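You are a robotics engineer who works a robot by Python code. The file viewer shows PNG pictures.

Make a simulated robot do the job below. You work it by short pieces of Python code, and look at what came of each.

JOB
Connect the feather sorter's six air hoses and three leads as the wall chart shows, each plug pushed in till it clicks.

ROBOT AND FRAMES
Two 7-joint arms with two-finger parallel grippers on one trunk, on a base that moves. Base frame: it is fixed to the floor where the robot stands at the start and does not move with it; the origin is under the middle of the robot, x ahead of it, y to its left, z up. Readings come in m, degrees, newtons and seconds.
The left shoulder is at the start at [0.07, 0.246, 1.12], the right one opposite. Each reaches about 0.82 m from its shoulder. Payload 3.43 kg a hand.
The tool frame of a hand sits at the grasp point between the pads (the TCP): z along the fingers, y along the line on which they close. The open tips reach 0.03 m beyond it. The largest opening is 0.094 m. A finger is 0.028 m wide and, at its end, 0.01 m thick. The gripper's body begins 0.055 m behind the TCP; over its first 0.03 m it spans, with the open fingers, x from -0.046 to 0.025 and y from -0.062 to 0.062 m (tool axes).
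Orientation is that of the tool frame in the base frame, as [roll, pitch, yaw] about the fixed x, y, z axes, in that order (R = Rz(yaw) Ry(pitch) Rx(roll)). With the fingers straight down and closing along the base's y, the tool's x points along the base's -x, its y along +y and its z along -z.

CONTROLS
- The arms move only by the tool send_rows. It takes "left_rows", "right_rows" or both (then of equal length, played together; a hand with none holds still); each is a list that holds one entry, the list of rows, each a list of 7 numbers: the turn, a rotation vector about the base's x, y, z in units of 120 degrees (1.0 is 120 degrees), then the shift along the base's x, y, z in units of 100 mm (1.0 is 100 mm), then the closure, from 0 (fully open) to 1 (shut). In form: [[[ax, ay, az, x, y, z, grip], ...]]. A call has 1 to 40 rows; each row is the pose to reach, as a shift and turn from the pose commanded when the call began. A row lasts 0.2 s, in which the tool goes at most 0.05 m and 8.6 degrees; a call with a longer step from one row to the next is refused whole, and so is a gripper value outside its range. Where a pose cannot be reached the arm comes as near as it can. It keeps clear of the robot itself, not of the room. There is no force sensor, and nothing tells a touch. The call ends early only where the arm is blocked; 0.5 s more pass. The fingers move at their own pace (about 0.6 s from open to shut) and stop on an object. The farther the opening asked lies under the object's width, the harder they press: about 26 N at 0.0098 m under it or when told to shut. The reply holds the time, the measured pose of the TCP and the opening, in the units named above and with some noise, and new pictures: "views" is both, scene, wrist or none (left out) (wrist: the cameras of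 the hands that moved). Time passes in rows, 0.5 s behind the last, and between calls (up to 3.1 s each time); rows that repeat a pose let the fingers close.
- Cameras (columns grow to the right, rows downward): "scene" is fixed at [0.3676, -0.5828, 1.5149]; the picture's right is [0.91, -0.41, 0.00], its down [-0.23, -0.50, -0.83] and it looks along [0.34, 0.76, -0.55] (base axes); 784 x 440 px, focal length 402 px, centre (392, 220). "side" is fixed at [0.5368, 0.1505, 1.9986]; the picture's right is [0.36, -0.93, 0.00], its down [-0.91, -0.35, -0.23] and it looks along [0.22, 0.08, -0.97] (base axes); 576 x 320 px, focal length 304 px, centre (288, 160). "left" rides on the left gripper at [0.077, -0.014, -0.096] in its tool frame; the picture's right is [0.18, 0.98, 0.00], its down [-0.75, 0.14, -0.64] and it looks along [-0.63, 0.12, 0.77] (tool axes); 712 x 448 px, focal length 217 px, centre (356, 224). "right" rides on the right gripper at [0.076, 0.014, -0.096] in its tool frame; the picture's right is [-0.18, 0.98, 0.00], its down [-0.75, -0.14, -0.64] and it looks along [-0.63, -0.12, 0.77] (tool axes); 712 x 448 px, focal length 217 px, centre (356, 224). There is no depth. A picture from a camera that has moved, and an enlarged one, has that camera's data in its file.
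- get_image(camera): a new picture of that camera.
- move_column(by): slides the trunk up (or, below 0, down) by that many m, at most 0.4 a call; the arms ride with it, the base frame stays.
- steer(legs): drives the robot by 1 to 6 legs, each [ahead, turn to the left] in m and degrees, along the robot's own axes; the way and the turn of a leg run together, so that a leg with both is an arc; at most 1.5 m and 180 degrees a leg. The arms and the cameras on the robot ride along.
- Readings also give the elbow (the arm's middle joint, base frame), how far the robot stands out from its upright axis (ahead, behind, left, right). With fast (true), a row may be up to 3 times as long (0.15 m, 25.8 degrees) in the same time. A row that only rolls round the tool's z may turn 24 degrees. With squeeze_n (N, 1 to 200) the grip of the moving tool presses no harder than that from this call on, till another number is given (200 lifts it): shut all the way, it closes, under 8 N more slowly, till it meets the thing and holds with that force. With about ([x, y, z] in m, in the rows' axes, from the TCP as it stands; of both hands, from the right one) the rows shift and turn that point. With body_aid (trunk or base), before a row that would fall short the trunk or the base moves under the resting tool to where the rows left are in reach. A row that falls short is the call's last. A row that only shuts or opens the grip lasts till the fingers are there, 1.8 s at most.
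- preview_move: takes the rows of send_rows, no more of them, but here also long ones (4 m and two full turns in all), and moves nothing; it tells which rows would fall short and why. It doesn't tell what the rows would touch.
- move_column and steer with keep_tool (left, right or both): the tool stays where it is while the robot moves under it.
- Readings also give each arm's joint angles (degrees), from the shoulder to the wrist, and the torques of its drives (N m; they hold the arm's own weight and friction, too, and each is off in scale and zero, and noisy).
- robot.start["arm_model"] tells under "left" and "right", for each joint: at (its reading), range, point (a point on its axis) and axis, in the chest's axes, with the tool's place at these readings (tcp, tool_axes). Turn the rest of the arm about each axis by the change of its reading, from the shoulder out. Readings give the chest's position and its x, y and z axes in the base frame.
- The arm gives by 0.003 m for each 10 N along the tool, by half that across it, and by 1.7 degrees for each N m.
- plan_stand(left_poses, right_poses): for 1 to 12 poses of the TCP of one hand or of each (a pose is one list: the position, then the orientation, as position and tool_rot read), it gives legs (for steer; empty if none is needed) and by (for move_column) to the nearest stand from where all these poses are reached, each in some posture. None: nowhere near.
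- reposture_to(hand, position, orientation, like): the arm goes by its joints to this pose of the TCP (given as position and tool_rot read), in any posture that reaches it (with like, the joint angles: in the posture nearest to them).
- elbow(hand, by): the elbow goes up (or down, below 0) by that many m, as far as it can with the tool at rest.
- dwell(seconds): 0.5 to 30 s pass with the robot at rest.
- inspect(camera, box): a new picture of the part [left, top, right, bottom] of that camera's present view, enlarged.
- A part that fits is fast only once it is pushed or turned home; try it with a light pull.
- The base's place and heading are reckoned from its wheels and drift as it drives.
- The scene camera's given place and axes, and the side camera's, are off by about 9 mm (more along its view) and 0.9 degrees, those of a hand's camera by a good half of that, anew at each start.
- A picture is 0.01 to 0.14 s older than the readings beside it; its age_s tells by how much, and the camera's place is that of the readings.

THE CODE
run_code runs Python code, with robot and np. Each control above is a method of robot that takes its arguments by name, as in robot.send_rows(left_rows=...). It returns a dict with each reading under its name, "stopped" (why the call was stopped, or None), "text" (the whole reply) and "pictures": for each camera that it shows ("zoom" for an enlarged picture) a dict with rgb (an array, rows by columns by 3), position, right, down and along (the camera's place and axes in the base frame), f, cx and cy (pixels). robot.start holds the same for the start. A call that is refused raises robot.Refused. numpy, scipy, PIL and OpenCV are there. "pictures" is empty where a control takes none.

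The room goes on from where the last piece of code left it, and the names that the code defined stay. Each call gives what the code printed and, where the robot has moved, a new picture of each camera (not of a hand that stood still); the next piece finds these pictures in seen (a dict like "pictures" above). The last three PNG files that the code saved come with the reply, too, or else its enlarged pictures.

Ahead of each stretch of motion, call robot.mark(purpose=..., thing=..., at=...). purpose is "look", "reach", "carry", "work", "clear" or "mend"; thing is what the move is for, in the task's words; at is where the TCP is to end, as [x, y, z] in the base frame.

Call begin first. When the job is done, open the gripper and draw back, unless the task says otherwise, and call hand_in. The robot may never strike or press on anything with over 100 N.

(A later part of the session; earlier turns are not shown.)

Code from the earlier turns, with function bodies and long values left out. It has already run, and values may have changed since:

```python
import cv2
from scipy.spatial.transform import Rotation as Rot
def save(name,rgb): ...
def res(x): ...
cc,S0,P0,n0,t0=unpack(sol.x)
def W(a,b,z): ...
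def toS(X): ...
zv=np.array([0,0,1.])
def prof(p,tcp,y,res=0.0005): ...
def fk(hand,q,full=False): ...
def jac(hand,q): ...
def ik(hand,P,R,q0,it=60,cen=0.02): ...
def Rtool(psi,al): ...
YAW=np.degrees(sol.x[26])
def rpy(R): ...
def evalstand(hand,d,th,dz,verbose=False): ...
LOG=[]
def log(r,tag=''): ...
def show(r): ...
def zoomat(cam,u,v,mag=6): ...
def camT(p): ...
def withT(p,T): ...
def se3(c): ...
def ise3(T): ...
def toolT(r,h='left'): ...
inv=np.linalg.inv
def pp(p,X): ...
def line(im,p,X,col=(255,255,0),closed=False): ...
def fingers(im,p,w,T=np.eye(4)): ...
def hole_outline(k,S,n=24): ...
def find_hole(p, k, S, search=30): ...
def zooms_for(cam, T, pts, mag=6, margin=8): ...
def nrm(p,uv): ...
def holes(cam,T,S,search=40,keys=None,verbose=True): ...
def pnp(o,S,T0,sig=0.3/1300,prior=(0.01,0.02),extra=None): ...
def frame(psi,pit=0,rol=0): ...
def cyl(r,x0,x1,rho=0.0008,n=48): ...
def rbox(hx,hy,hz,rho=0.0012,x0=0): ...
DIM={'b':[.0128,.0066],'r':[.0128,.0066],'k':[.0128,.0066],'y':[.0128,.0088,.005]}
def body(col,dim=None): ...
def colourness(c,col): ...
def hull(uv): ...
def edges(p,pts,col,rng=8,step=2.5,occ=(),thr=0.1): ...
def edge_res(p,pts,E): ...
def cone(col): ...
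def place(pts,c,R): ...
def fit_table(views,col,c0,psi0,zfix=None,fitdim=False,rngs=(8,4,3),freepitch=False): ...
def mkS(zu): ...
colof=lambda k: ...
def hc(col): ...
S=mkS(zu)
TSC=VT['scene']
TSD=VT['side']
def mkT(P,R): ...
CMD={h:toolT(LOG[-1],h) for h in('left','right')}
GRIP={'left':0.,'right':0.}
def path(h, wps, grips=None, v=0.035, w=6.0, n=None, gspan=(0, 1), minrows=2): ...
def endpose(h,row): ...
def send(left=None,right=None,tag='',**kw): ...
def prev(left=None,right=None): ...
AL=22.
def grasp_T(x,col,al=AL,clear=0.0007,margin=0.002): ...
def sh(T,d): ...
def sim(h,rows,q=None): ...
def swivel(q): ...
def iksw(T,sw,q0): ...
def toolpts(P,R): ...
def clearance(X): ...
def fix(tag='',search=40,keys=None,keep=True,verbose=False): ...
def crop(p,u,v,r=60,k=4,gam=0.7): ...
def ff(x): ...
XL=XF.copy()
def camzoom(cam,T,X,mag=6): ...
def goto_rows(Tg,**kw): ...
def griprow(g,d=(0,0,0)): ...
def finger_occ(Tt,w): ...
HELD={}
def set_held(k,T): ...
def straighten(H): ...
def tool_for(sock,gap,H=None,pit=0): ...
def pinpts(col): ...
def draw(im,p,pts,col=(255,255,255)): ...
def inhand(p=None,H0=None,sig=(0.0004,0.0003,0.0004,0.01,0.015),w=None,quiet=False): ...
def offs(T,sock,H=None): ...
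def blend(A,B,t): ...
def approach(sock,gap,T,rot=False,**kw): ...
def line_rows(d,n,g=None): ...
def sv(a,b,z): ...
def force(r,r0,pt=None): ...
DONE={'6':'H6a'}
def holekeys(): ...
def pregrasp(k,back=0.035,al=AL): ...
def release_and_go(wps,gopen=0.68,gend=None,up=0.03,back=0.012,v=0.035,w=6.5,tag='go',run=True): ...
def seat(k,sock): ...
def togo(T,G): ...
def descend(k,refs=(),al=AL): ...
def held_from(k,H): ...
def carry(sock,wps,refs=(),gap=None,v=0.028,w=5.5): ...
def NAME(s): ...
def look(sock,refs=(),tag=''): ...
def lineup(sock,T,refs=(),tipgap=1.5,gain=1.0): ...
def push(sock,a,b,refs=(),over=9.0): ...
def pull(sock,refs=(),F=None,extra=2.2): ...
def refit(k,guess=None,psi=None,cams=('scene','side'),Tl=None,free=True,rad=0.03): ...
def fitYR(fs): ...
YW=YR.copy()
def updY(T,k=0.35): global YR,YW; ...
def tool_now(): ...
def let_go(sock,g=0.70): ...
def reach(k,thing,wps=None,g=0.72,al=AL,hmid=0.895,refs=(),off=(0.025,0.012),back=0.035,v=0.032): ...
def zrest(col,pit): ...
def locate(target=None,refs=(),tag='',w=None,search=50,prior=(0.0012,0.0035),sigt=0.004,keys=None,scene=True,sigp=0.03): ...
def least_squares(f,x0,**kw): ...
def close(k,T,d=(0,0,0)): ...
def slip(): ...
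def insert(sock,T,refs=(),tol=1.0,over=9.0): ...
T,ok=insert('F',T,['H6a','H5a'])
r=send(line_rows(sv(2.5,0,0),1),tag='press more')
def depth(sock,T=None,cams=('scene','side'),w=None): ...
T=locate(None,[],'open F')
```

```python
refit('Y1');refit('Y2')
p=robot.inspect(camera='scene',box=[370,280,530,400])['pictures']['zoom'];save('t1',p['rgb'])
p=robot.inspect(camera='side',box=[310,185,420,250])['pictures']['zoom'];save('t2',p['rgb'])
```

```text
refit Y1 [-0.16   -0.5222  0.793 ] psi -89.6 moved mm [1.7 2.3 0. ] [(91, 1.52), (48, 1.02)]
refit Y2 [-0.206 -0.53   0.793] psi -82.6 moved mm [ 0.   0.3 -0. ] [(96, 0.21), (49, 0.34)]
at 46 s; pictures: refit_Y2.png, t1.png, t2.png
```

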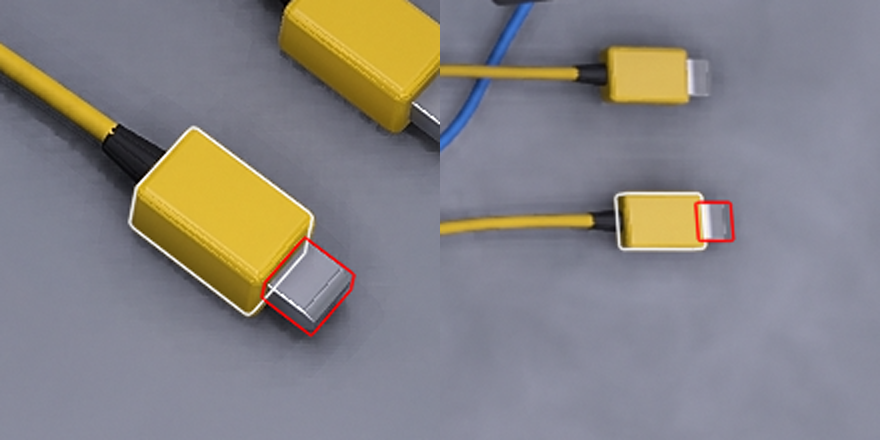

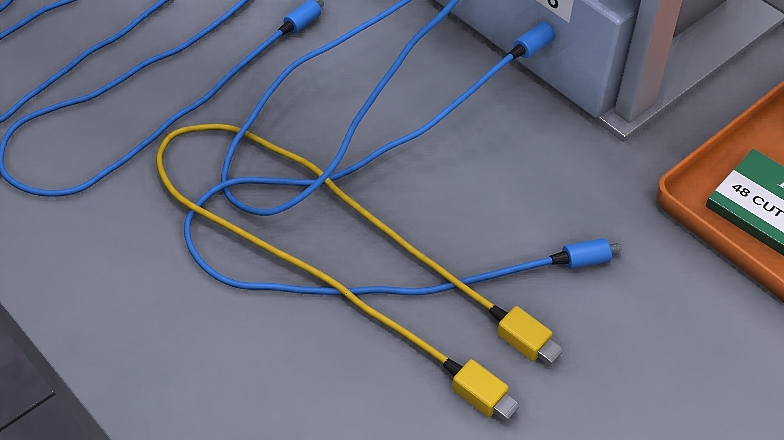

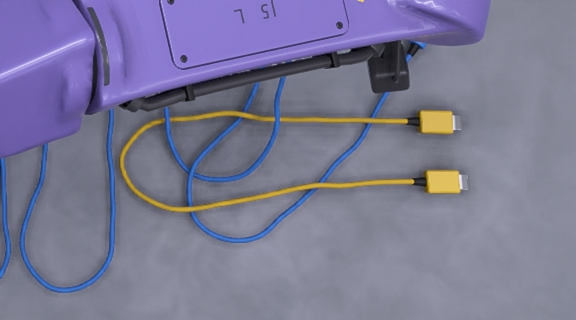

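```python
G,P=pregrasp('H4b');w1=blend(tool_now(),P,0.5);w1[:3,3]=W(-0.09,-0.29,0.99);w2=sh(P,zv*0.055)
T=reach('H4b','air hose plug for valve 4',wps=[w1,w2],g=0.70,refs=['H4a','H3b','H5a','H6a'])
for s_ in 'F56': depth(s_)
save('t1',camzoom('scene',TSC,S['F']-[0,0,0.04])['rgb']);save('t2',cv2.resize(camzoom('side',TSD,S['F']-[0,0,0.04])['rgb'],None,fx=2,fy=2,interpolation=cv2.INTER_CUBIC))
```

```text
every row is in reach
pre H4b t 48.9 stopped None err mm [0.7 0.2 0.4] deg [ 0.2  0.  -0.2] w 0.0288 q [135.2, 18.5, 40.4, 114.0, -64.9, -62.8, 122.3] tq [8.99, -0.34, 6.9, -4.01, -0.33, -0.24, 0.17] chest z 1.0398
locate pre H4b ['uC', 'lC', 'lF', '1', '2', '4'] {'H4b': (139, 0.38), 'H3b': (140, 0.83), 'H5a': (134, 2.5), 'H6a': (138, 1.76)} scene 35 vs reading [ 0.2 -1.2  1.9] [-0.15  0.01  0.07] sd [0.11 0.17 0.13] plug shift [-0.47 -0.31] -0.8 pitch up 1.7
depth F {'scene': (np.float64(0.4), 68, 0.23), 'side': (np.float64(-0.46), 46, 0.14)}
depth 5 {'scene': (np.float64(0.73), 61, 0.18), 'side': (np.float64(0.66), 40, 0.25)}
depth 6 {'scene': (np.float64(0.38), 64, 0.17), 'side': (np.float64(0.52), 41, 0.22)}
at 49 s; pictures: scene, left, side, loc.png, t1.png, t2.png
```

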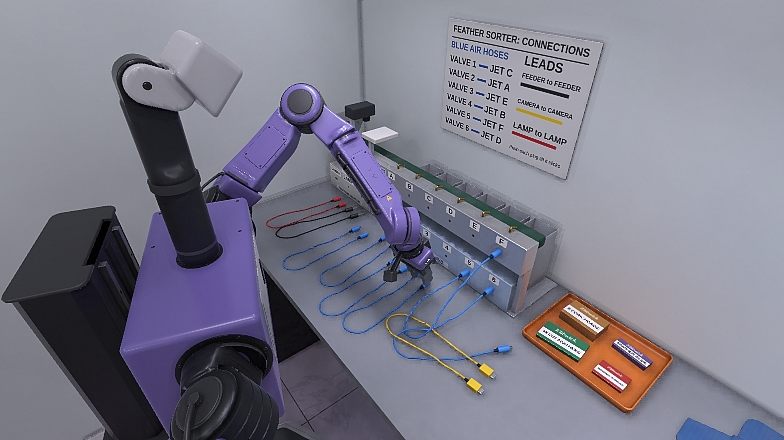

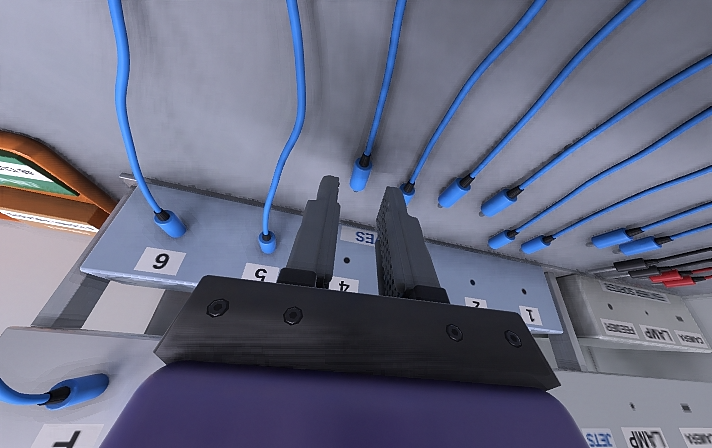

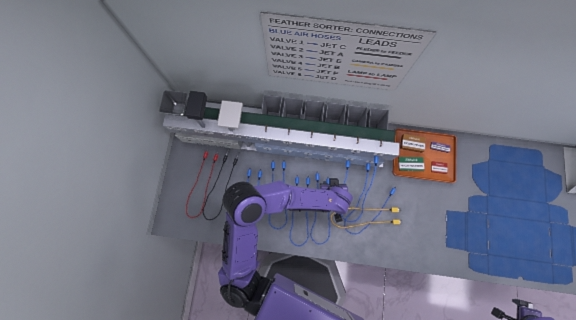

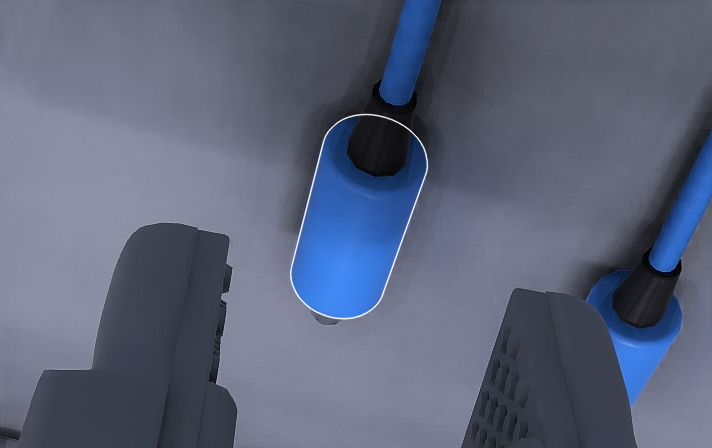

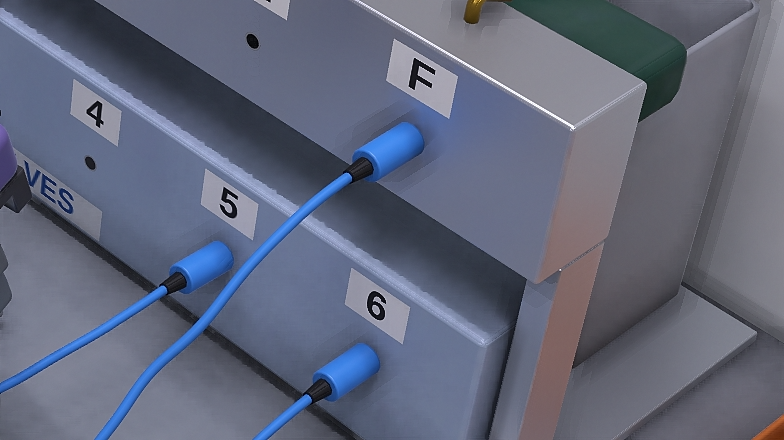

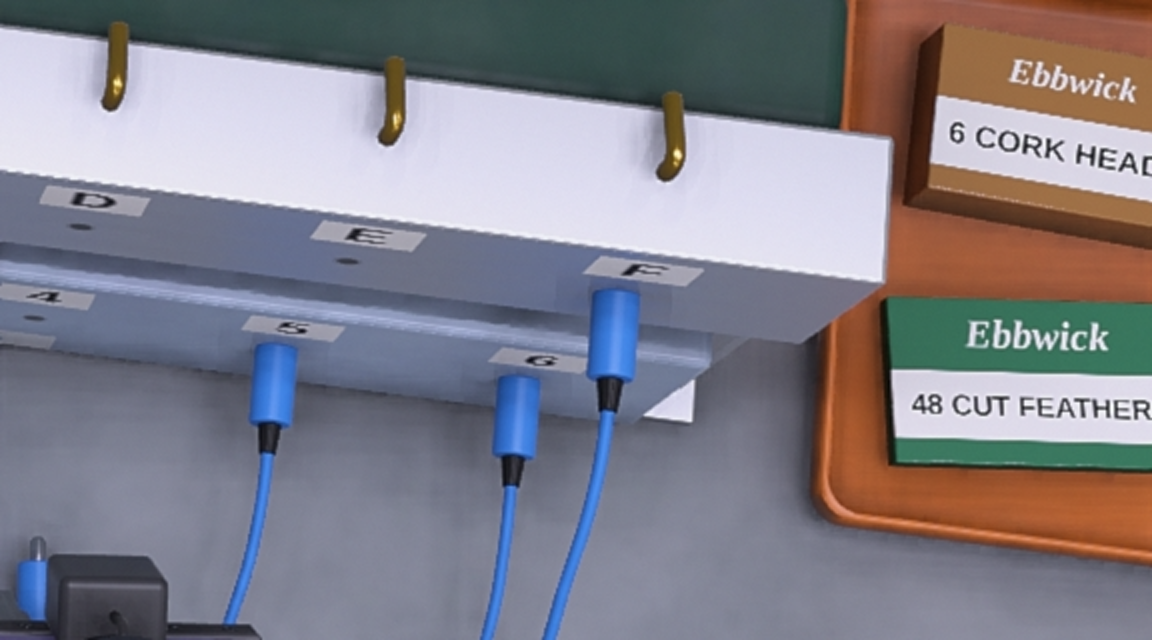

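```python
def seatfit(sock,T=None,cams=('scene','side'),show=False):
    k=DONE[sock];col=colof(k);B=body(col);vs=[]
    for cm in cams+(('left',) if T is not None else ()):
        vs.append((cm,camzoom(cm,{'scene':TSC,'side':TSD,'left':T}[cm],S[sock]-n0*DIM[col][0],6 if cm!='left' else 4)))
    occ=finger_occ(tool_now() if T is None else T@inv(XL),LOG[-1]['left_grip_width'])
    def mk(x):
        R=frame(np.radians(YAW)+x[3],x[4]);return S[sock]+n0*x[0]+t0*x[1]+zv*x[2]-R[:,0]*DIM[col][0],R
    x=np.zeros(5)
    for rg in(10,5,3):
        Es=[edges(p,place(B,*mk(x)),col,rg,occ=occ+[place(cone(col),*mk(x))]) for cm,p in vs]
        s=least_squares(lambda x:np.concatenate([edge_res(p,place(B,*mk(x)),E)/(3 if cm=='side' else 1) for (cm,p),E in zip(vs,Es)]+[x/[.004,2e-4,2e-4,.03,.03]]),x,x_scale=[1e-3]*3+[.02]*2,loss='soft_l1');x=s.x
    print('seat',sock,'front (a,b,z) mm',(x[:3]*1000).round(2),'yaw,pitch up',np.degrees(x[3:]).round(1),[(cm,len(E),round(float(np.median(np.abs(edge_res(p,place(B,*mk(x)),E)))),2) if len(E) else None) for (cm,p),E in zip(vs,Es)])
    if show: im=vs[-1][1]['rgb'].copy();draw(im,vs[-1][1],hole_outline(sock,S),(255,255,0));save('seat',im)
    return x,mk(x)
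for s_ in '56F':
    x,(c,R)=seatfit(s_,T,show=True)
RF=['H4a','H3b','H3a']
T,G,o=descend('H4b',RF)
def okgrip(o): return -1.6<o[0]<2.0 and abs(o[1])<2.5 and -1.8<o[2]<1.5
if okgrip(o): close('H4b',T)
```

```text
seat 5 front (a,b,z) mm [0.32 0.06 0.34] yaw,pitch up [ 0.8 -0.8] [('scene', 61, 0.19), ('side', 40, 0.28), ('left', 89, 0.32)]
seat 6 front (a,b,z) mm [0.37 0.02 0.25] yaw,pitch up [0.2 1.9] [('scene', 64, 0.15), ('side', 41, 0.23), ('left', 123, 0.34)]
seat F front (a,b,z) mm [ 0.45 -0.11 -0.01] yaw,pitch up [-0.5  0.8] [('scene', 68, 0.23), ('side', 46, 0.22), ('left', 0, None)]
down H4b t 50.1 stopped None err mm [ 1.4  0.7 -0. ] deg [ 0.1 -0.   0.2] w 0.0288 q [130.3, 17.7, 38.4, 111.7, -70.8, -59.4, 122.9] tq [9.6, -0.2, 7.39, -3.62, -0.33, -0.27, 0.18] chest z 1.0412
locate at H4b ['lF', '1'] {'H4b': (135, 0.36), 'H3b': (117, 0.54), 'H3a': (126, 0.85)} scene 0 vs reading [0.4 0.6 0.7] [ 0.04 -0.03  0.05] sd [0.28 0.25 0.49] plug shift [-0.07  0.83] 0.1 pitch up 0.8
to go fwd,left,up [-1.76  0.02 -0.67] yaw -0.2
at 50 s; pictures: scene, left, side, seat.png, loc.png
```

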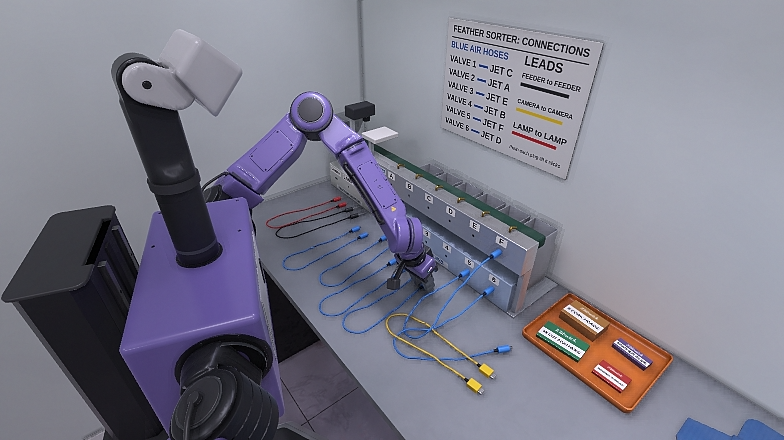

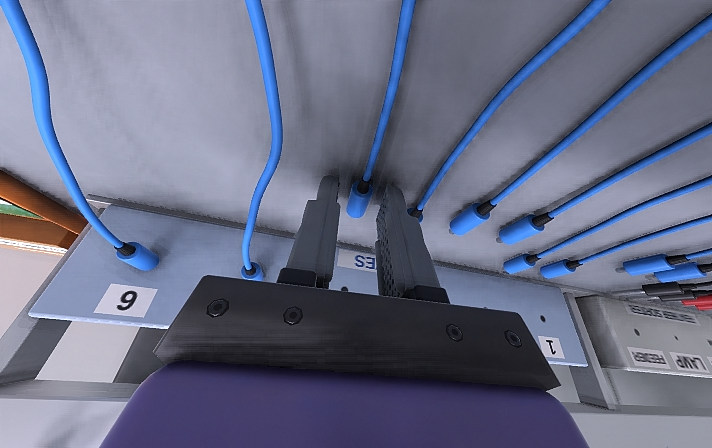

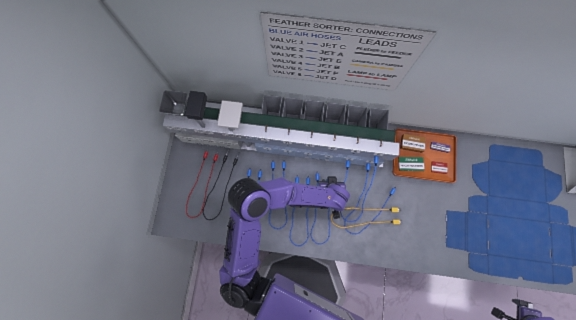

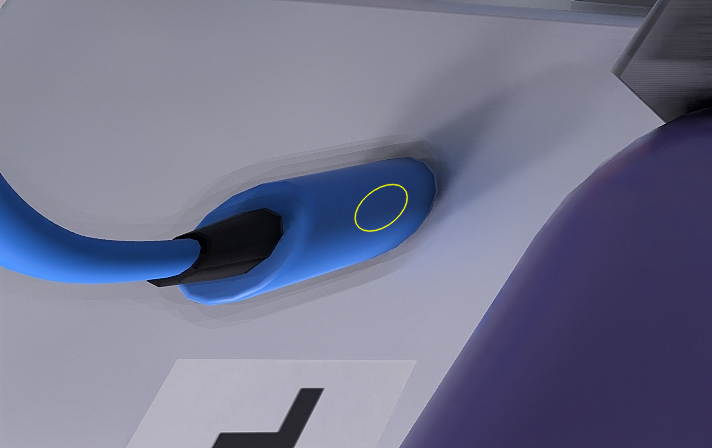

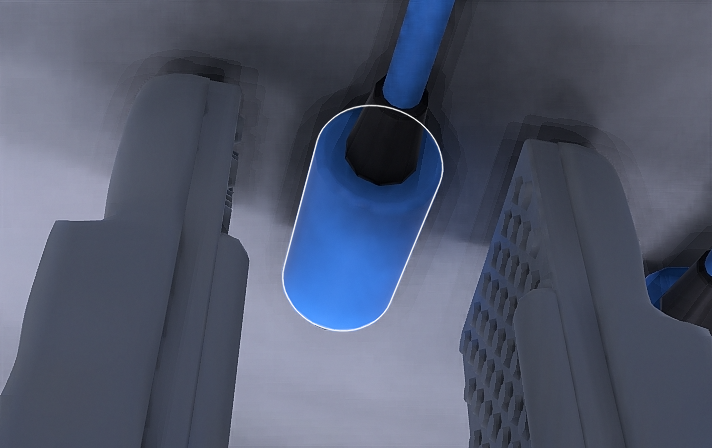

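```python
def trim(k,T,refs=(),al=AL):
    G,P=pregrasp(k,al=al);d=G[:3,3]-(T@inv(XL))[:3,3];d[2]*=0.6
    send(line_rows(d,1),tag='trim');T=locate(k,refs,'trim '+k,sigt=0.001);G,P=pregrasp(k,al=al);return T,G,togo(T,G)
def descend(k,refs=(),al=AL):
    G,P=pregrasp(k,al=al);e=np.r_[G[:2,2],0];e/=np.linalg.norm(e);G2=sh(G,-e*0.0013)
    r=send(path('left',[YW@sh(G2,-G[:3,2]*0.012),YW@G2],v=0.02),tag='down '+k)
    T=locate(k,refs,'at '+k,sigt=0.001);G,P=pregrasp(k,al=al);return T,G,togo(T,G)
def okgrip(o): return -1.2<o[0]<2.2 and abs(o[1])<2.5 and -1.6<o[2]<1.5
T,G,o=trim('H4b',T,RF)
if okgrip(o):
    close('H4b',T);T=carry('4',[sh(tool_now(),[0,0,0.03])],[])
```

```text
trim t 50.6 stopped None err mm [ 0.2 -0.7  0.7] deg [ 0.1 -0.   0.2] w 0.0288 q [130.4, 17.5, 38.4, 111.9, -70.9, -59.3, 123.2] tq [10.0, -0.53, 7.2, -3.62, -0.25, -0.25, 0.17] chest z 1.0412
locate trim H4b ['lF', '1'] {'H4b': (138, 0.32), 'H3b': (122, 0.47), 'H3a': (124, 0.74)} scene 0 vs reading [ 2.5  1.5 -0.5] [0.11 0.01 0.04] sd [0.25 0.27 0.4 ] plug shift [-0.1   0.38] 0.0 pitch up 0.3
to go fwd,left,up [-0.68  0.34 -0.04] yaw -0.2
close H4b t 51.2 stopped None err mm [-0.  -1.1  0.6] deg [ 0.1 -0.   0.2] w 0.0126 q [130.3, 17.4, 38.4, 111.9, -70.9, -59.3, 123.3] tq [9.48, -0.23, 7.16, -3.95, -0.24, -0.31, 0.11] chest z 1.0412
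in hand: n 27 res 0.2 shift (along,left,up) mm [ 1.49 -0.05  0.32] yaw,pitch-down [ 1.06 -1.7 ]
held H4b [-3.52 -0.05 30.05] [-0.939  0.018  0.344] finger margin 3.15
every row is in reach
to 4 t 53.0 stopped None err mm [-0.3 -1.2 -0.7] deg [ 0.2  0.1 -0. ] w 0.0126 q [129.8, 26.2, 40.9, 102.9, -63.0, -63.3, 99.2] tq [10.26, -1.18, 8.42, -4.29, -0.32, -0.13, 0.12] chest z 1.0415
locate pre 4 ['B', '1', '2', '3'] {} scene 0 vs reading [-1.  -0.6  1.1] [ 0.03 -0.01  0.03] sd [0.13 0.23 0.21]
slip (along,left,up) mm [0.12 0.02 0.05] pitch-down,yaw [0.3  0.13]
4 tip (a,b,z) [-4.46 -1.5   0.35] front [-12.46  -1.52   0.39] yaw 0.12 pitch up -0.33 roll 0.24
at 53 s; pictures: scene, left, side, loc.png, inhand.png
```

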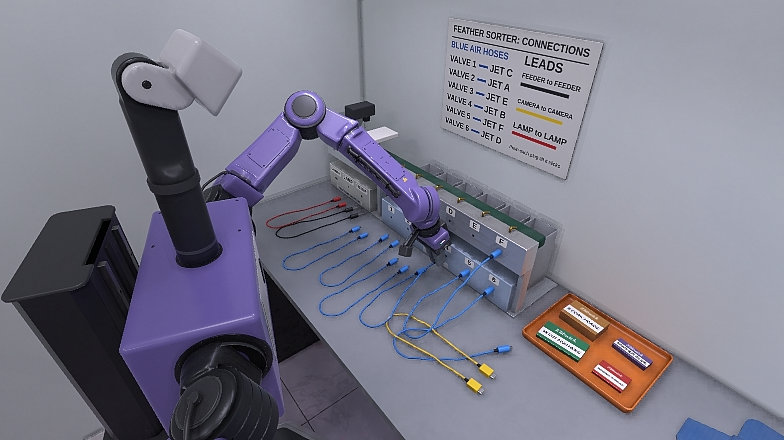

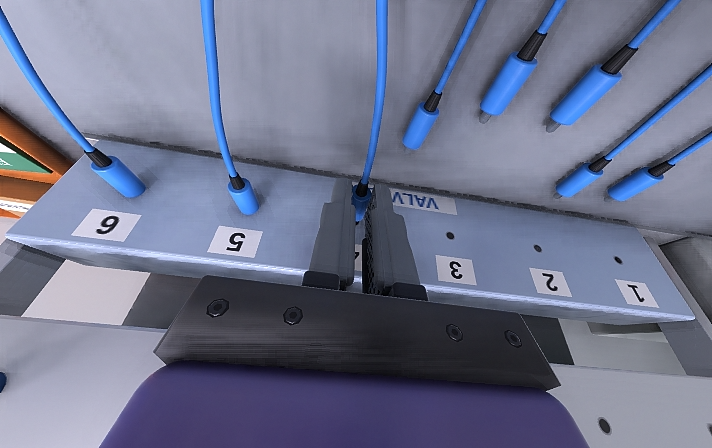

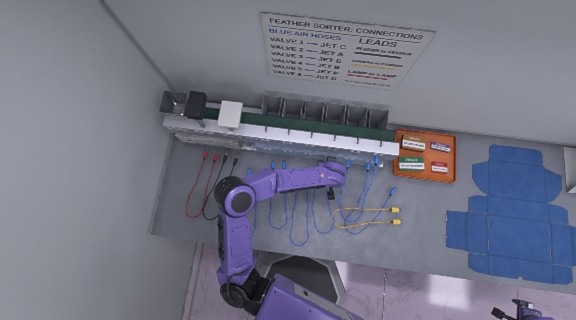

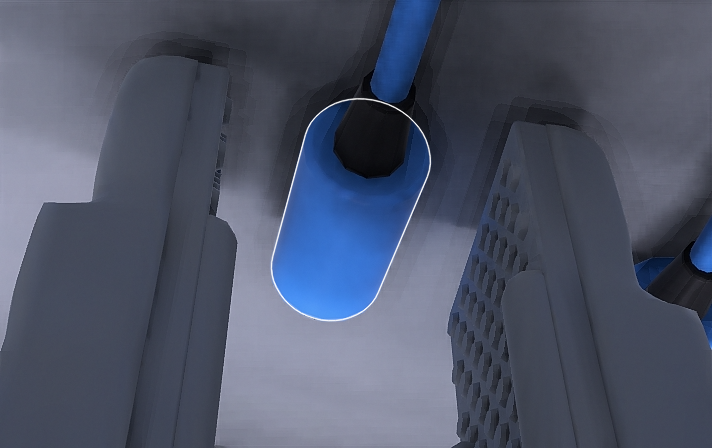

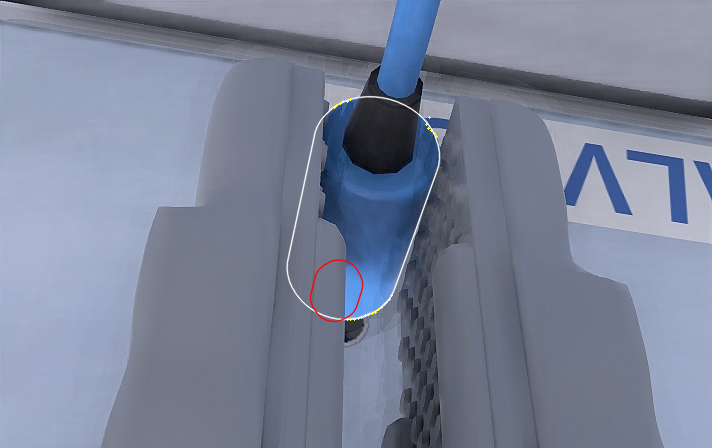

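```python
def insert(sock,T,refs=(),tol=1.0,over=9.5):
    a,b=offs(T,sock);n=0
    while np.hypot(a[1],a[2])>tol and n<3:
        T,a,b=lineup(sock,T,refs,gain=0.85);n+=1
    if np.hypot(a[1],a[2])>tol+0.2: print('NOT LINED UP');return T,False
    T,a,b,F=push(sock,a,b,refs,over)
    m=b[0]+b[2]/0.7;print('depth along the line of sight',round(m,2))
    if m<-0.8 or b[0]<-2: print('NOT HOME');return T,False
    b0=b;T,a,b,F=pull(sock,refs,extra=3.0)
    return T,b[0]+b[2]/0.7>m-0.7
T,ok=insert('4',T,[]);print(ok)
if ok: refit('H3b',cams=('scene','left'),Tl=T);refit('H4a',cams=('left',),Tl=T)
```

```text
4 tip (a,b,z) [-4.46 -1.5   0.35] front [-12.46  -1.52   0.39] yaw 0.12 pitch up -0.33 roll 0.24
4 tip (a,b,z) [-4.46 -1.5   0.35] front [-12.46  -1.52   0.39] yaw 0.12 pitch up -0.33 roll 0.24
line up t 53.8 stopped None err mm [-0.6 -1.1  1.7] deg [ 0.2  0.1 -0. ] w 0.0126 q [129.6, 26.2, 40.8, 102.5, -62.9, -63.3, 98.7] tq [10.23, -0.95, 8.46, -4.48, -0.26, -0.16, 0.09] chest z 1.0415
locate line 4 ['B', '1', '2', '3'] {} scene 0 vs reading [-0.8 -1.1 -1.6] [0.   0.03 0.01] sd [0.13 0.23 0.2 ]
4 tip (a,b,z) [-1.96 -0.84  0.1 ] front [-9.95 -0.85  0.15] yaw 0.1 pitch up -0.37 roll 0.23
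push t 55.4 stopped None err mm [-9.6 -3.5  0.5] deg [0.1 1.3 0.1] w 0.0126 q [127.3, 26.8, 42.2, 98.5, -60.5, -65.2, 95.3] tq [13.57, 0.77, 8.24, -11.73, -3.82, -0.19, -0.03] chest z 1.0396
t: 55.4
left_position: [0.8316, 0.1071, 0.8588]
left_tool_rot: [179.6, 18.9, -167.4]
left_grip_width: 0.0126
left_joint angles: [127.3, 26.8, 42.2, 98.5, -60.5, -65.2, 95.3]
left_joint torques: [13.57, 0.77, 8.24, -11.73, -3.82, -0.19, -0.03]
left_elbow: [0.5744, 0.3216, 1.1844]
right_position: [0.5487, -0.6204, 0.9509]
right_tool_rot: [179.9, 20.0, 100.2]
right_grip_width: 0.0938
right_joint angles: [113.3, 107.3, 86.3, 114.4, 20.7, 134.6, -154.0]
right_joint torques: [4.06, -5.48, 11.38, 0.44, -0.19, -0.22, 0.11]
right_elbow: [0.2237, -0.5409, 1.0153]
left joints allow a turn about the tool's z of: [270.0, -130.0]
trunk travel left (down, up): [-0.62, 0.22]
robot x, y, heading: [0.2514, -0.0131, -4.7]
stands out: [0.596, 0.272, 0.435, 0.619]
chest position: [0.2476, -0.011, 1.0396]
chest axes: [[0.9964, -0.0852, 0.0031], [0.0852, 0.9964, 0.001], [-0.0032, -0.0007, 1.0]]
locate pushed 4 ['B', '1', '2', '3'] {} scene 0 vs reading [ 0.  -0.2  0.6] [-0.12 -0.02 -0.06] sd [0.11 0.21 0.18]
4 tip (a,b,z) [ 8.16  0.24 -0.25] front [ 0.16  0.21 -0.04] yaw 0.2 pitch up -1.55 roll 0.32
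slip (along,left,up) mm [0.15 0.   0.13] pitch-down,yaw [-0.65 -0.06]
4 tip (a,b,z) [8.2  0.15 0.17] front [0.2  0.15 0.26] yaw 0.01 pitch up -0.6 roll 0.32
force [20.3 -2.6 -0.6]
depth along the line of sight 0.56
light pull t 56.3 stopped None err mm [ 1.6  0.2 -0.6] deg [ 0.1 -0.1  0.1] w 0.0126 q [128.7, 26.6, 41.3, 100.8, -62.9, -63.8, 97.7] tq [10.29, -2.77, 9.51, -2.47, 0.46, 0.09, 0.08] chest z 1.0397
locate pulled 4 ['B', '1', '2', '3'] {} scene 0 vs reading [ 0.1 -1.   0.7] [0.05 0.03 0.02] sd [0.11 0.21 0.18]
4 tip (a,b,z) [8.19 0.2  0.2 ] front [0.19 0.19 0.09] yaw 0.07 pitch up 0.78 roll 0.15
force [-5.2 -0.8  1.5]
True
refit H3b [-0.0932 -0.1728  0.7942] psi 5.3 moved mm [ 0.1 -0.1  0. ] [(57, 0.26), (137, 1.11)]
refit H4a [-0.0578 -0.2061  0.7942] psi -10.2 moved mm [12.   5.1 -0. ] [(79, 2.98)]
at 56 s; pictures: scene, left, side, inhand.png, refit_H3b.png, refit_H4a.png
```

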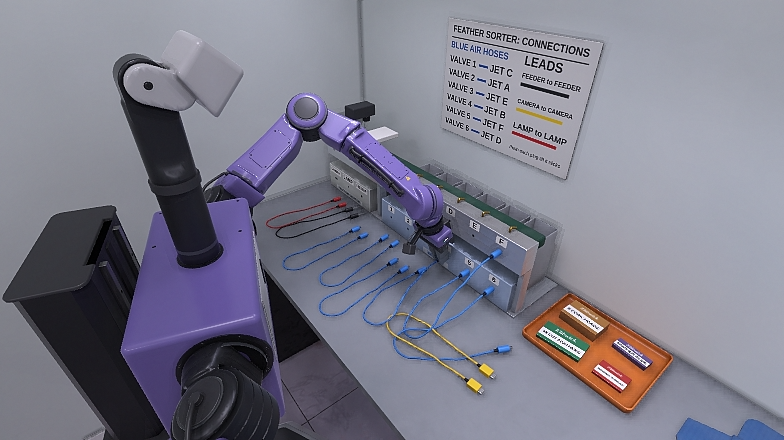

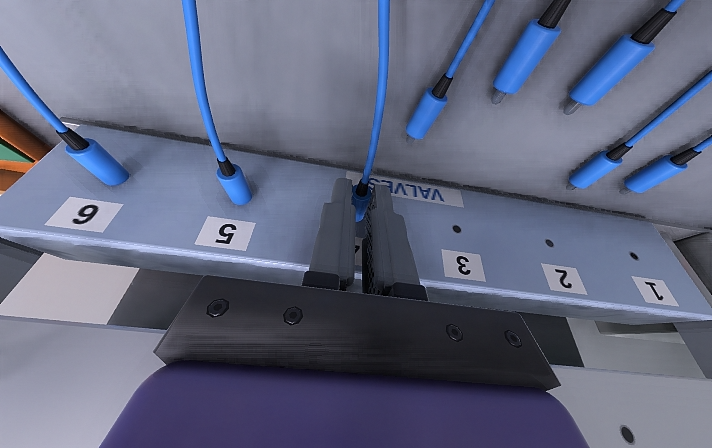

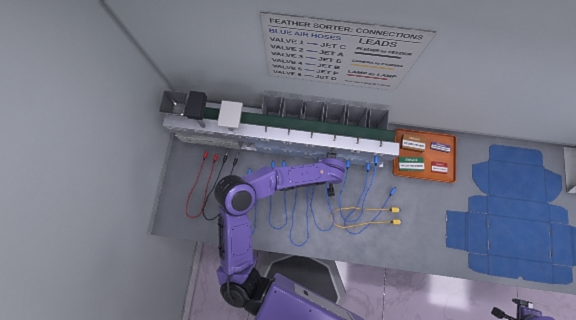

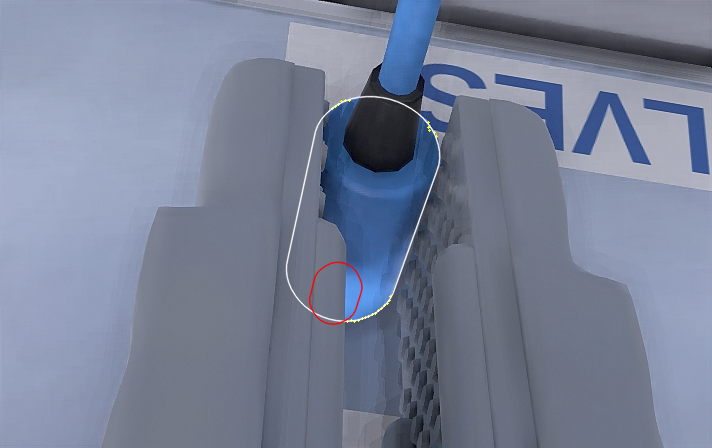

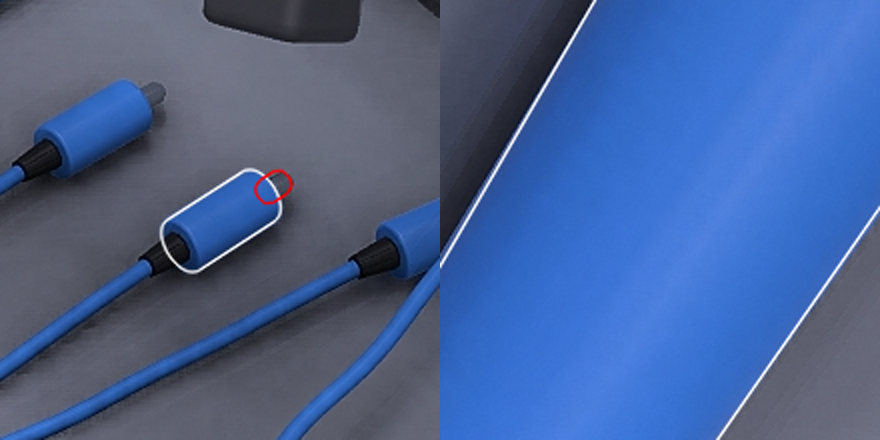

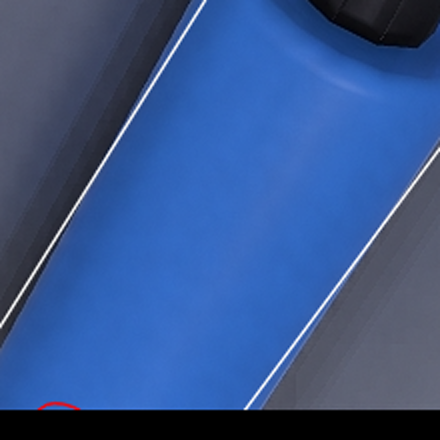

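```python
def send(left=None,right=None,tag='',**kw):
    a={}
    if left is not None:a['left_rows']=[np.array(left).tolist()]
    if right is not None:a['right_rows']=[np.array(right).tolist()]
    r=robot.send_rows(**a,**kw)
    for h,rows in(('left',left),('right',right)):
        if rows is not None: CMD[h]=endpose(h,np.array(rows[-1]));GRIP[h]=float(rows[-1][6])
    r['cmd']=CMD['left'].copy();log(r,tag)
    h='left' if left is not None else 'right'
    d=toolT(r,h)[:3,3]-CMD[h][:3,3];e=np.degrees(Rot.from_matrix(toolT(r,h)[:3,:3]@CMD[h][:3,:3].T).as_rotvec())
    print('>>',tag,'t',r['t'],'stopped',r['stopped'],'err',(d*1000).round(1),e.round(1),'w',r[h+'_grip_width'],'q',np.round(r[h+'_joint angles']).astype(int).tolist(),'elbow b',round(toS(r['left_elbow'])[1],2))
    if r['stopped'] or np.linalg.norm(d)>0.02:
        print(r['text']);raise RuntimeError('move fell short')
    return r
def pick(k,refs=(),al=AL):
    T,G,o=descend(k,refs,al)
    if not okgrip(o) and np.abs(o).max()<4: T,G,o=trim(k,T,refs,al)
    if okgrip(o): close(k,T);return True
    print('NOT PLACED');return False
let_go('4',0.72)
RF=['H3a','H2a','H2b']
T=reach('H3b','air hose plug for valve 3',g=0.72,refs=RF,hmid=0.9)
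if T is not None and pick('H3b',RF): T=carry('3',[sh(tool_now(),[0,0,0.03])],[])
```

```text
>> open t 56.9 stopped None err [-0.6 -0.6 -0.8] [-0.3 -0.   0.2] w 0.0264 q [129, 27, 41, 101, -63, -64, 98] elbow b 0.03
every row is in reach
>> pre H3b t 58.9 stopped None err [ 1.6 -1.   0. ] [ 0.1  0.1 -0. ] w 0.0264 q [142, 33, 33, 127, -74, -62, 120] elbow b 0.07
locate pre H3b ['uF', 'uC', 'lC', 'lF', 'E', '1', '3'] {'H3b': (139, 0.24), 'H3a': (107, 0.79), 'H2a': (139, 0.95), 'H2b': (134, 1.0)} scene 33 vs reading [-0.2 -0.4 -0.1] [-0.03  0.02 -0.04] sd [0.11 0.16 0.08] plug shift [-0.55 -0.15] -1.8 pitch up 1.7
>> down H3b t 60.1 stopped None err [-0.4 -0.9 -0.1] [0.1 0.1 0.3] w 0.0264 q [136, 33, 32, 125, -81, -59, 120] elbow b 0.07
locate at H3b ['lC', 'lF'] {'H3b': (138, 0.24), 'H3a': (70, 1.2), 'H2a': (138, 1.07), 'H2b': (138, 0.61)} scene 0 vs reading [ 1.4  0.2 -0.2] [ 0.1  -0.09 -0.09] sd [0.23 0.41 0.51] plug shift [-0.06  0.5 ] -0.1 pitch up 1.0
to go fwd,left,up [0.65 1.13 0.23] yaw -0.3
>> close H3b t 60.6 stopped None err [-0.3 -1.  -0.1] [0.1 0.1 0.3] w 0.0121 q [136, 33, 32, 125, -81, -59, 120] elbow b 0.07
in hand: n 28 res 0.23 shift (along,left,up) mm [ 0.31 -0.32  0.08] yaw,pitch-down [-0.06 -0.31]
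held H3b [-3.73 -0.32 29.95] [-0.935 -0.001  0.355] finger margin 3.36
every row is in reach
>> to 3 t 62.4 stopped None err [-1.3 -0.5  1. ] [-0.1  0.1  0.3] w 0.0126 q [137, 39, 33, 112, -69, -62, 97] elbow b 0.09
locate pre 3 ['lF', 'A', '1', '2'] {} scene 0 vs reading [ 1.2 -1.6 -0.4] [-0.07  0.01  0.06] sd [0.08 0.18 0.16]
slip (along,left,up) mm [0.43 0.35 0.47] pitch-down,yaw [-0.43  2.01]
3 tip (a,b,z) [-2.81 -0.62  1.13] front [-10.8   -0.95   1.09] yaw 2.36 pitch up 0.3 roll -0.13
at 62 s; pictures: scene, left, side, loc.png, inhand.png
```

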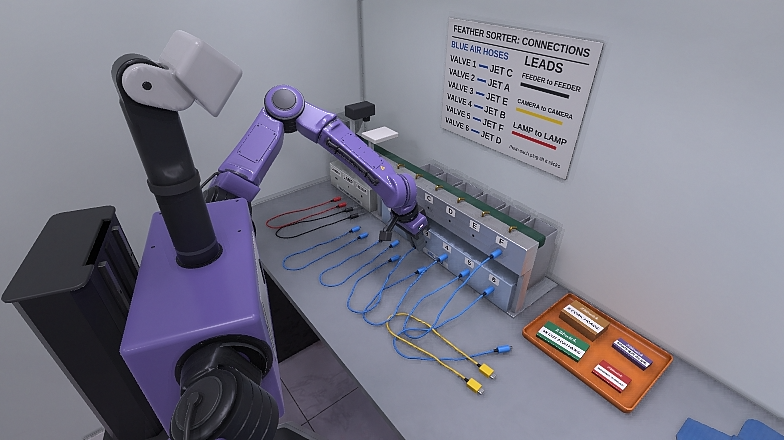

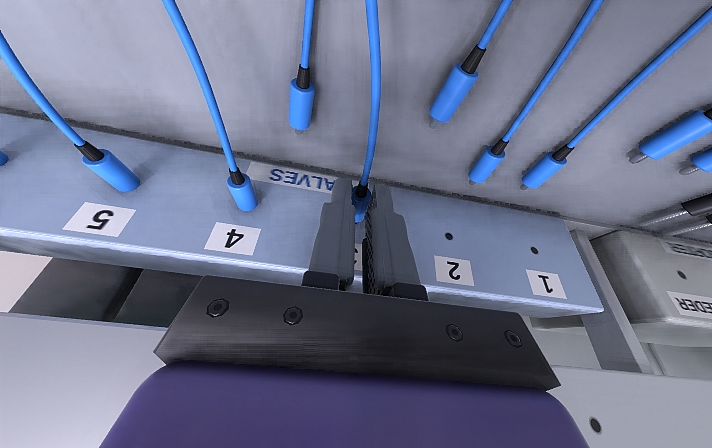

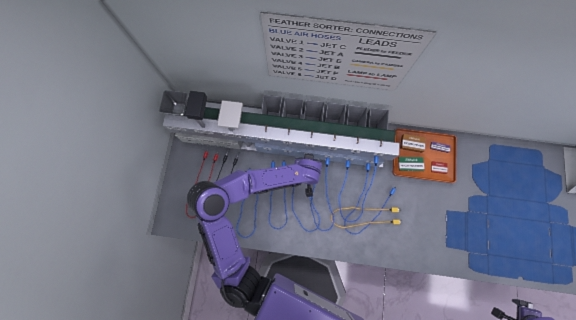

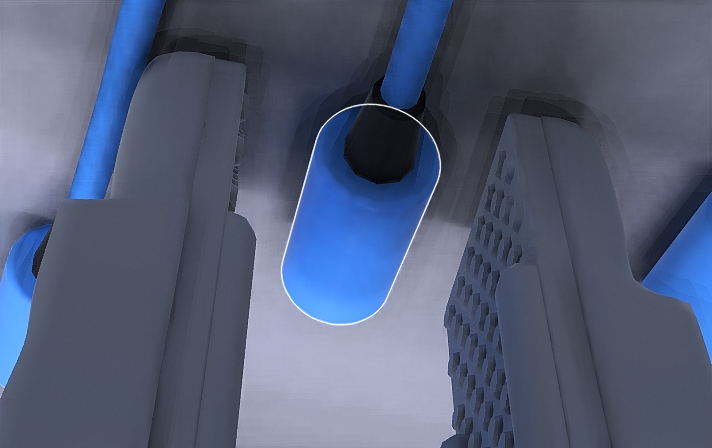

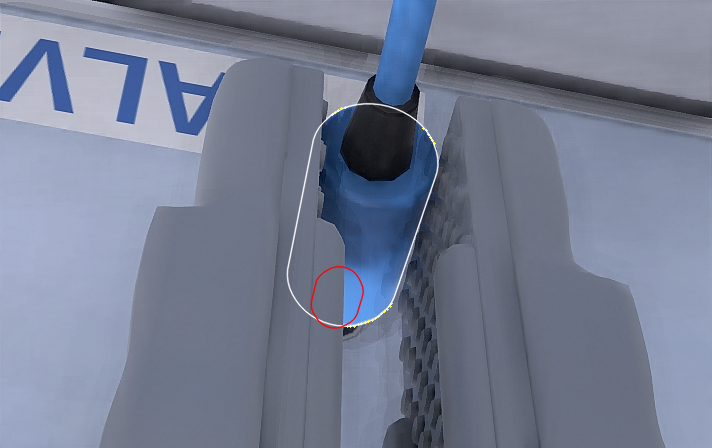

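```python
T,ok=insert('3',T,[],tol=1.0);print(ok)
```

```text
3 tip (a,b,z) [-2.81 -0.62  1.13] front [-10.8   -0.95   1.09] yaw 2.36 pitch up 0.3 roll -0.13
3 tip (a,b,z) [-2.81 -0.62  1.13] front [-10.8   -0.95   1.09] yaw 2.36 pitch up 0.3 roll -0.13
>> line up t 63.2 stopped None err [-0.1 -0.4 -0.2] [-0.1  0.1  0.4] w 0.0126 q [137, 39, 33, 112, -69, -62, 96] elbow b 0.09
locate line 3 ['lF', 'A', '1', '2'] {} scene 0 vs reading [-0.2 -0.7  0.4] [-0.05  0.01 -0.04] sd [0.08 0.18 0.15]
3 tip (a,b,z) [-1.29  0.1  -0.32] front [-9.28 -0.23 -0.36] yaw 2.39 pitch up 0.29 roll -0.14
>> push t 64.8 stopped None err [-6.9 -1.6 -0.4] [-0.1  1.1 -0. ] w 0.0128 q [134, 39, 34, 108, -67, -63, 93] elbow b 0.09
locate pushed 3 ['A', '1', '2'] {} scene 0 vs reading [-1.8 -0.1  0.7] [ 0.07 -0.01 -0.03] sd [0.26 0.34 0.38]
3 tip (a,b,z) [ 8.43  0.61 -0.51] front [ 0.43  0.34 -0.42] yaw 1.99 pitch up -0.66 roll 0.27
slip (along,left,up) mm [0.43 0.25 0.64] pitch-down,yaw [-1.98  1.11]
3 tip (a,b,z) [8.44 0.18 0.23] front [0.44 0.03 0.1 ] yaw 1.08 pitch up 0.89 roll 0.24
force [16.3 -3.4  1.1]
depth along the line of sight 0.59
>> light pull t 65.7 stopped None err [ 2.6 -0.1 -0.6] [ 0.3 -0.4 -0. ] w 0.0128 q [136, 39, 33, 111, -70, -62, 96] elbow b 0.09
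locate pulled 3 ['lF', 'A', '1', '2'] {} scene 0 vs reading [ 0.7  0.6 -0.2] [-0.02 -0.06  0.03] sd [0.07 0.16 0.14]
3 tip (a,b,z) [8.08 0.2  0.43] front [0.09 0.04 0.07] yaw 1.13 pitch up 2.53 roll 0.14
force [-8.7 -1.6  0.3]
True
at 66 s; pictures: scene, left, side, inhand.png
```

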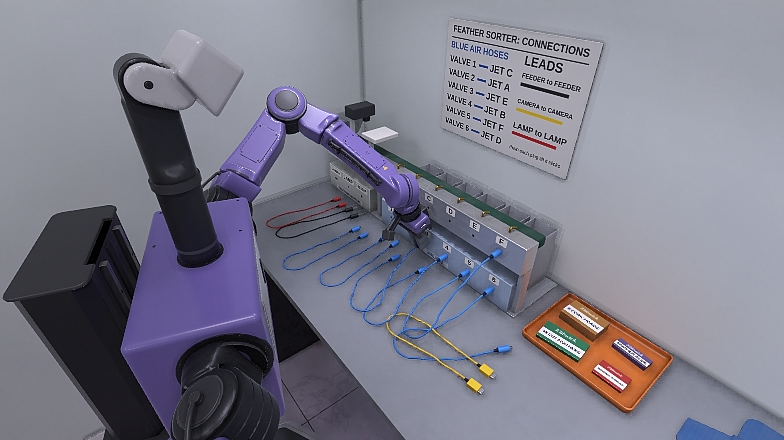

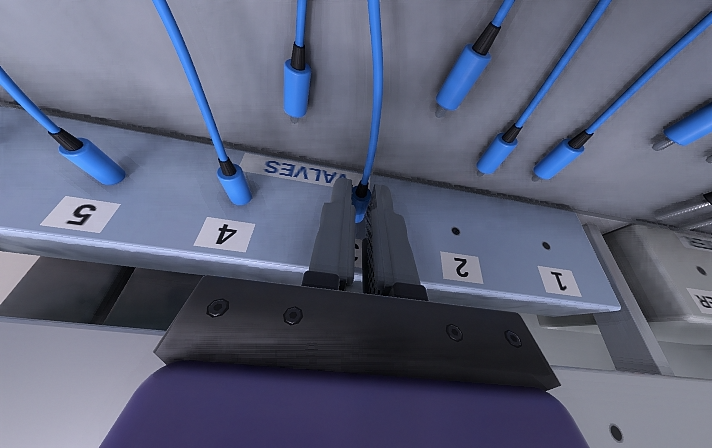

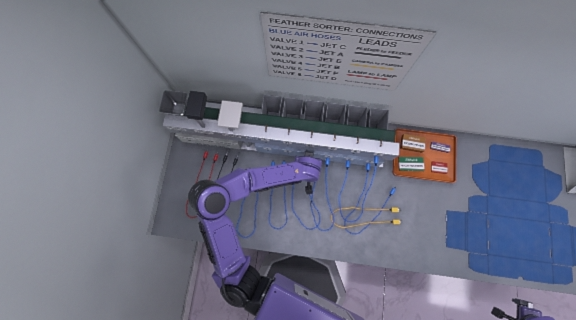

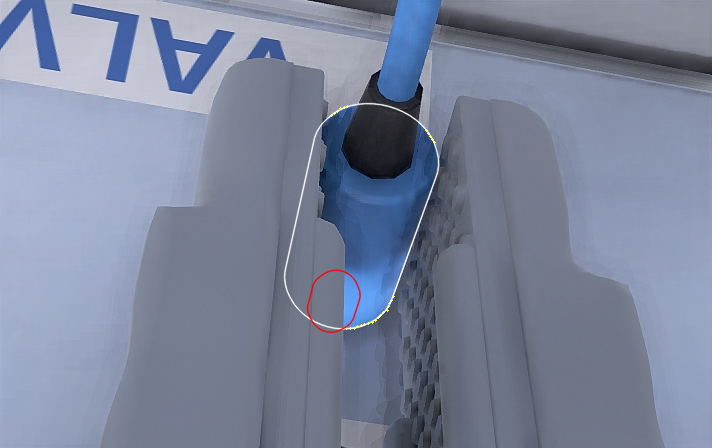

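```python
_col0=colourness
def colourness(c,col):
    if col=='w': return np.log(c[...,0]+c[...,1]*0.5+10)*0.9
    return _col0(c,col)
LAB={}
def quad(k,x=None):
    x=LAB[k] if x is None else x
    return np.array([S[k]+t0*(x[0]+a*x[2])+zv*(x[1]+b*x[3]) for a,b in[(-1,-1),(1,-1),(1,1),(-1,1)]])
def learn(k,cam,T,x0=(0,.026,.0135,.012),mag=5):
    x=np.array(x0,float);p=camzoom(cam,T,S[k]+zv*x[1],mag)
    for rg in(25,12,5,3):
        if cam=='scene': rg=min(rg,6)
        E=edges(p,quad(k,x),'w',rg,thr=0.08)
        s=least_squares(lambda y:np.r_[edge_res(p,quad(k,y),E),(y-x0)/.01],x,x_scale=1e-3,loss='soft_l1');x=s.x
    print(k,cam,(x*1000).round(2),len(E),round(float(np.median(np.abs(s.fun))),2));return x
for k in'5421': learn(k,'left',T)
for k in'456DEFC': learn(k,'scene',TSC,mag=6)
save('dummy',camzoom('left',T,S['2']+zv*.026,4)['rgb'])
```

```text
5 left [ 0.36 26.33 14.83 12.33] 105 0.06
4 left [ 0.17 26.33 14.83 12.33] 104 0.08
2 left [-0.06 26.32 14.85 12.32] 106 0.08
1 left [-0.11 26.32 14.86 12.32] 107 0.07
4 scene [-0.04 28.75 14.89  9.92] 74 0.07
5 scene [-0.01 28.76 14.9   9.93] 81 0.06
6 scene [-0.05 28.77 14.89  9.91] 87 0.06
D scene [ 0.1  28.69 14.91  9.96] 81 0.08
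E scene [ 0.07 26.31 14.89 12.31] 61 0.09
F scene [ 0.05 22.91 14.88 15.71] 77 0.08
C scene [ 0.16 28.68 14.92  9.97] 74 0.08
at 66 s; pictures: dummy.png
```

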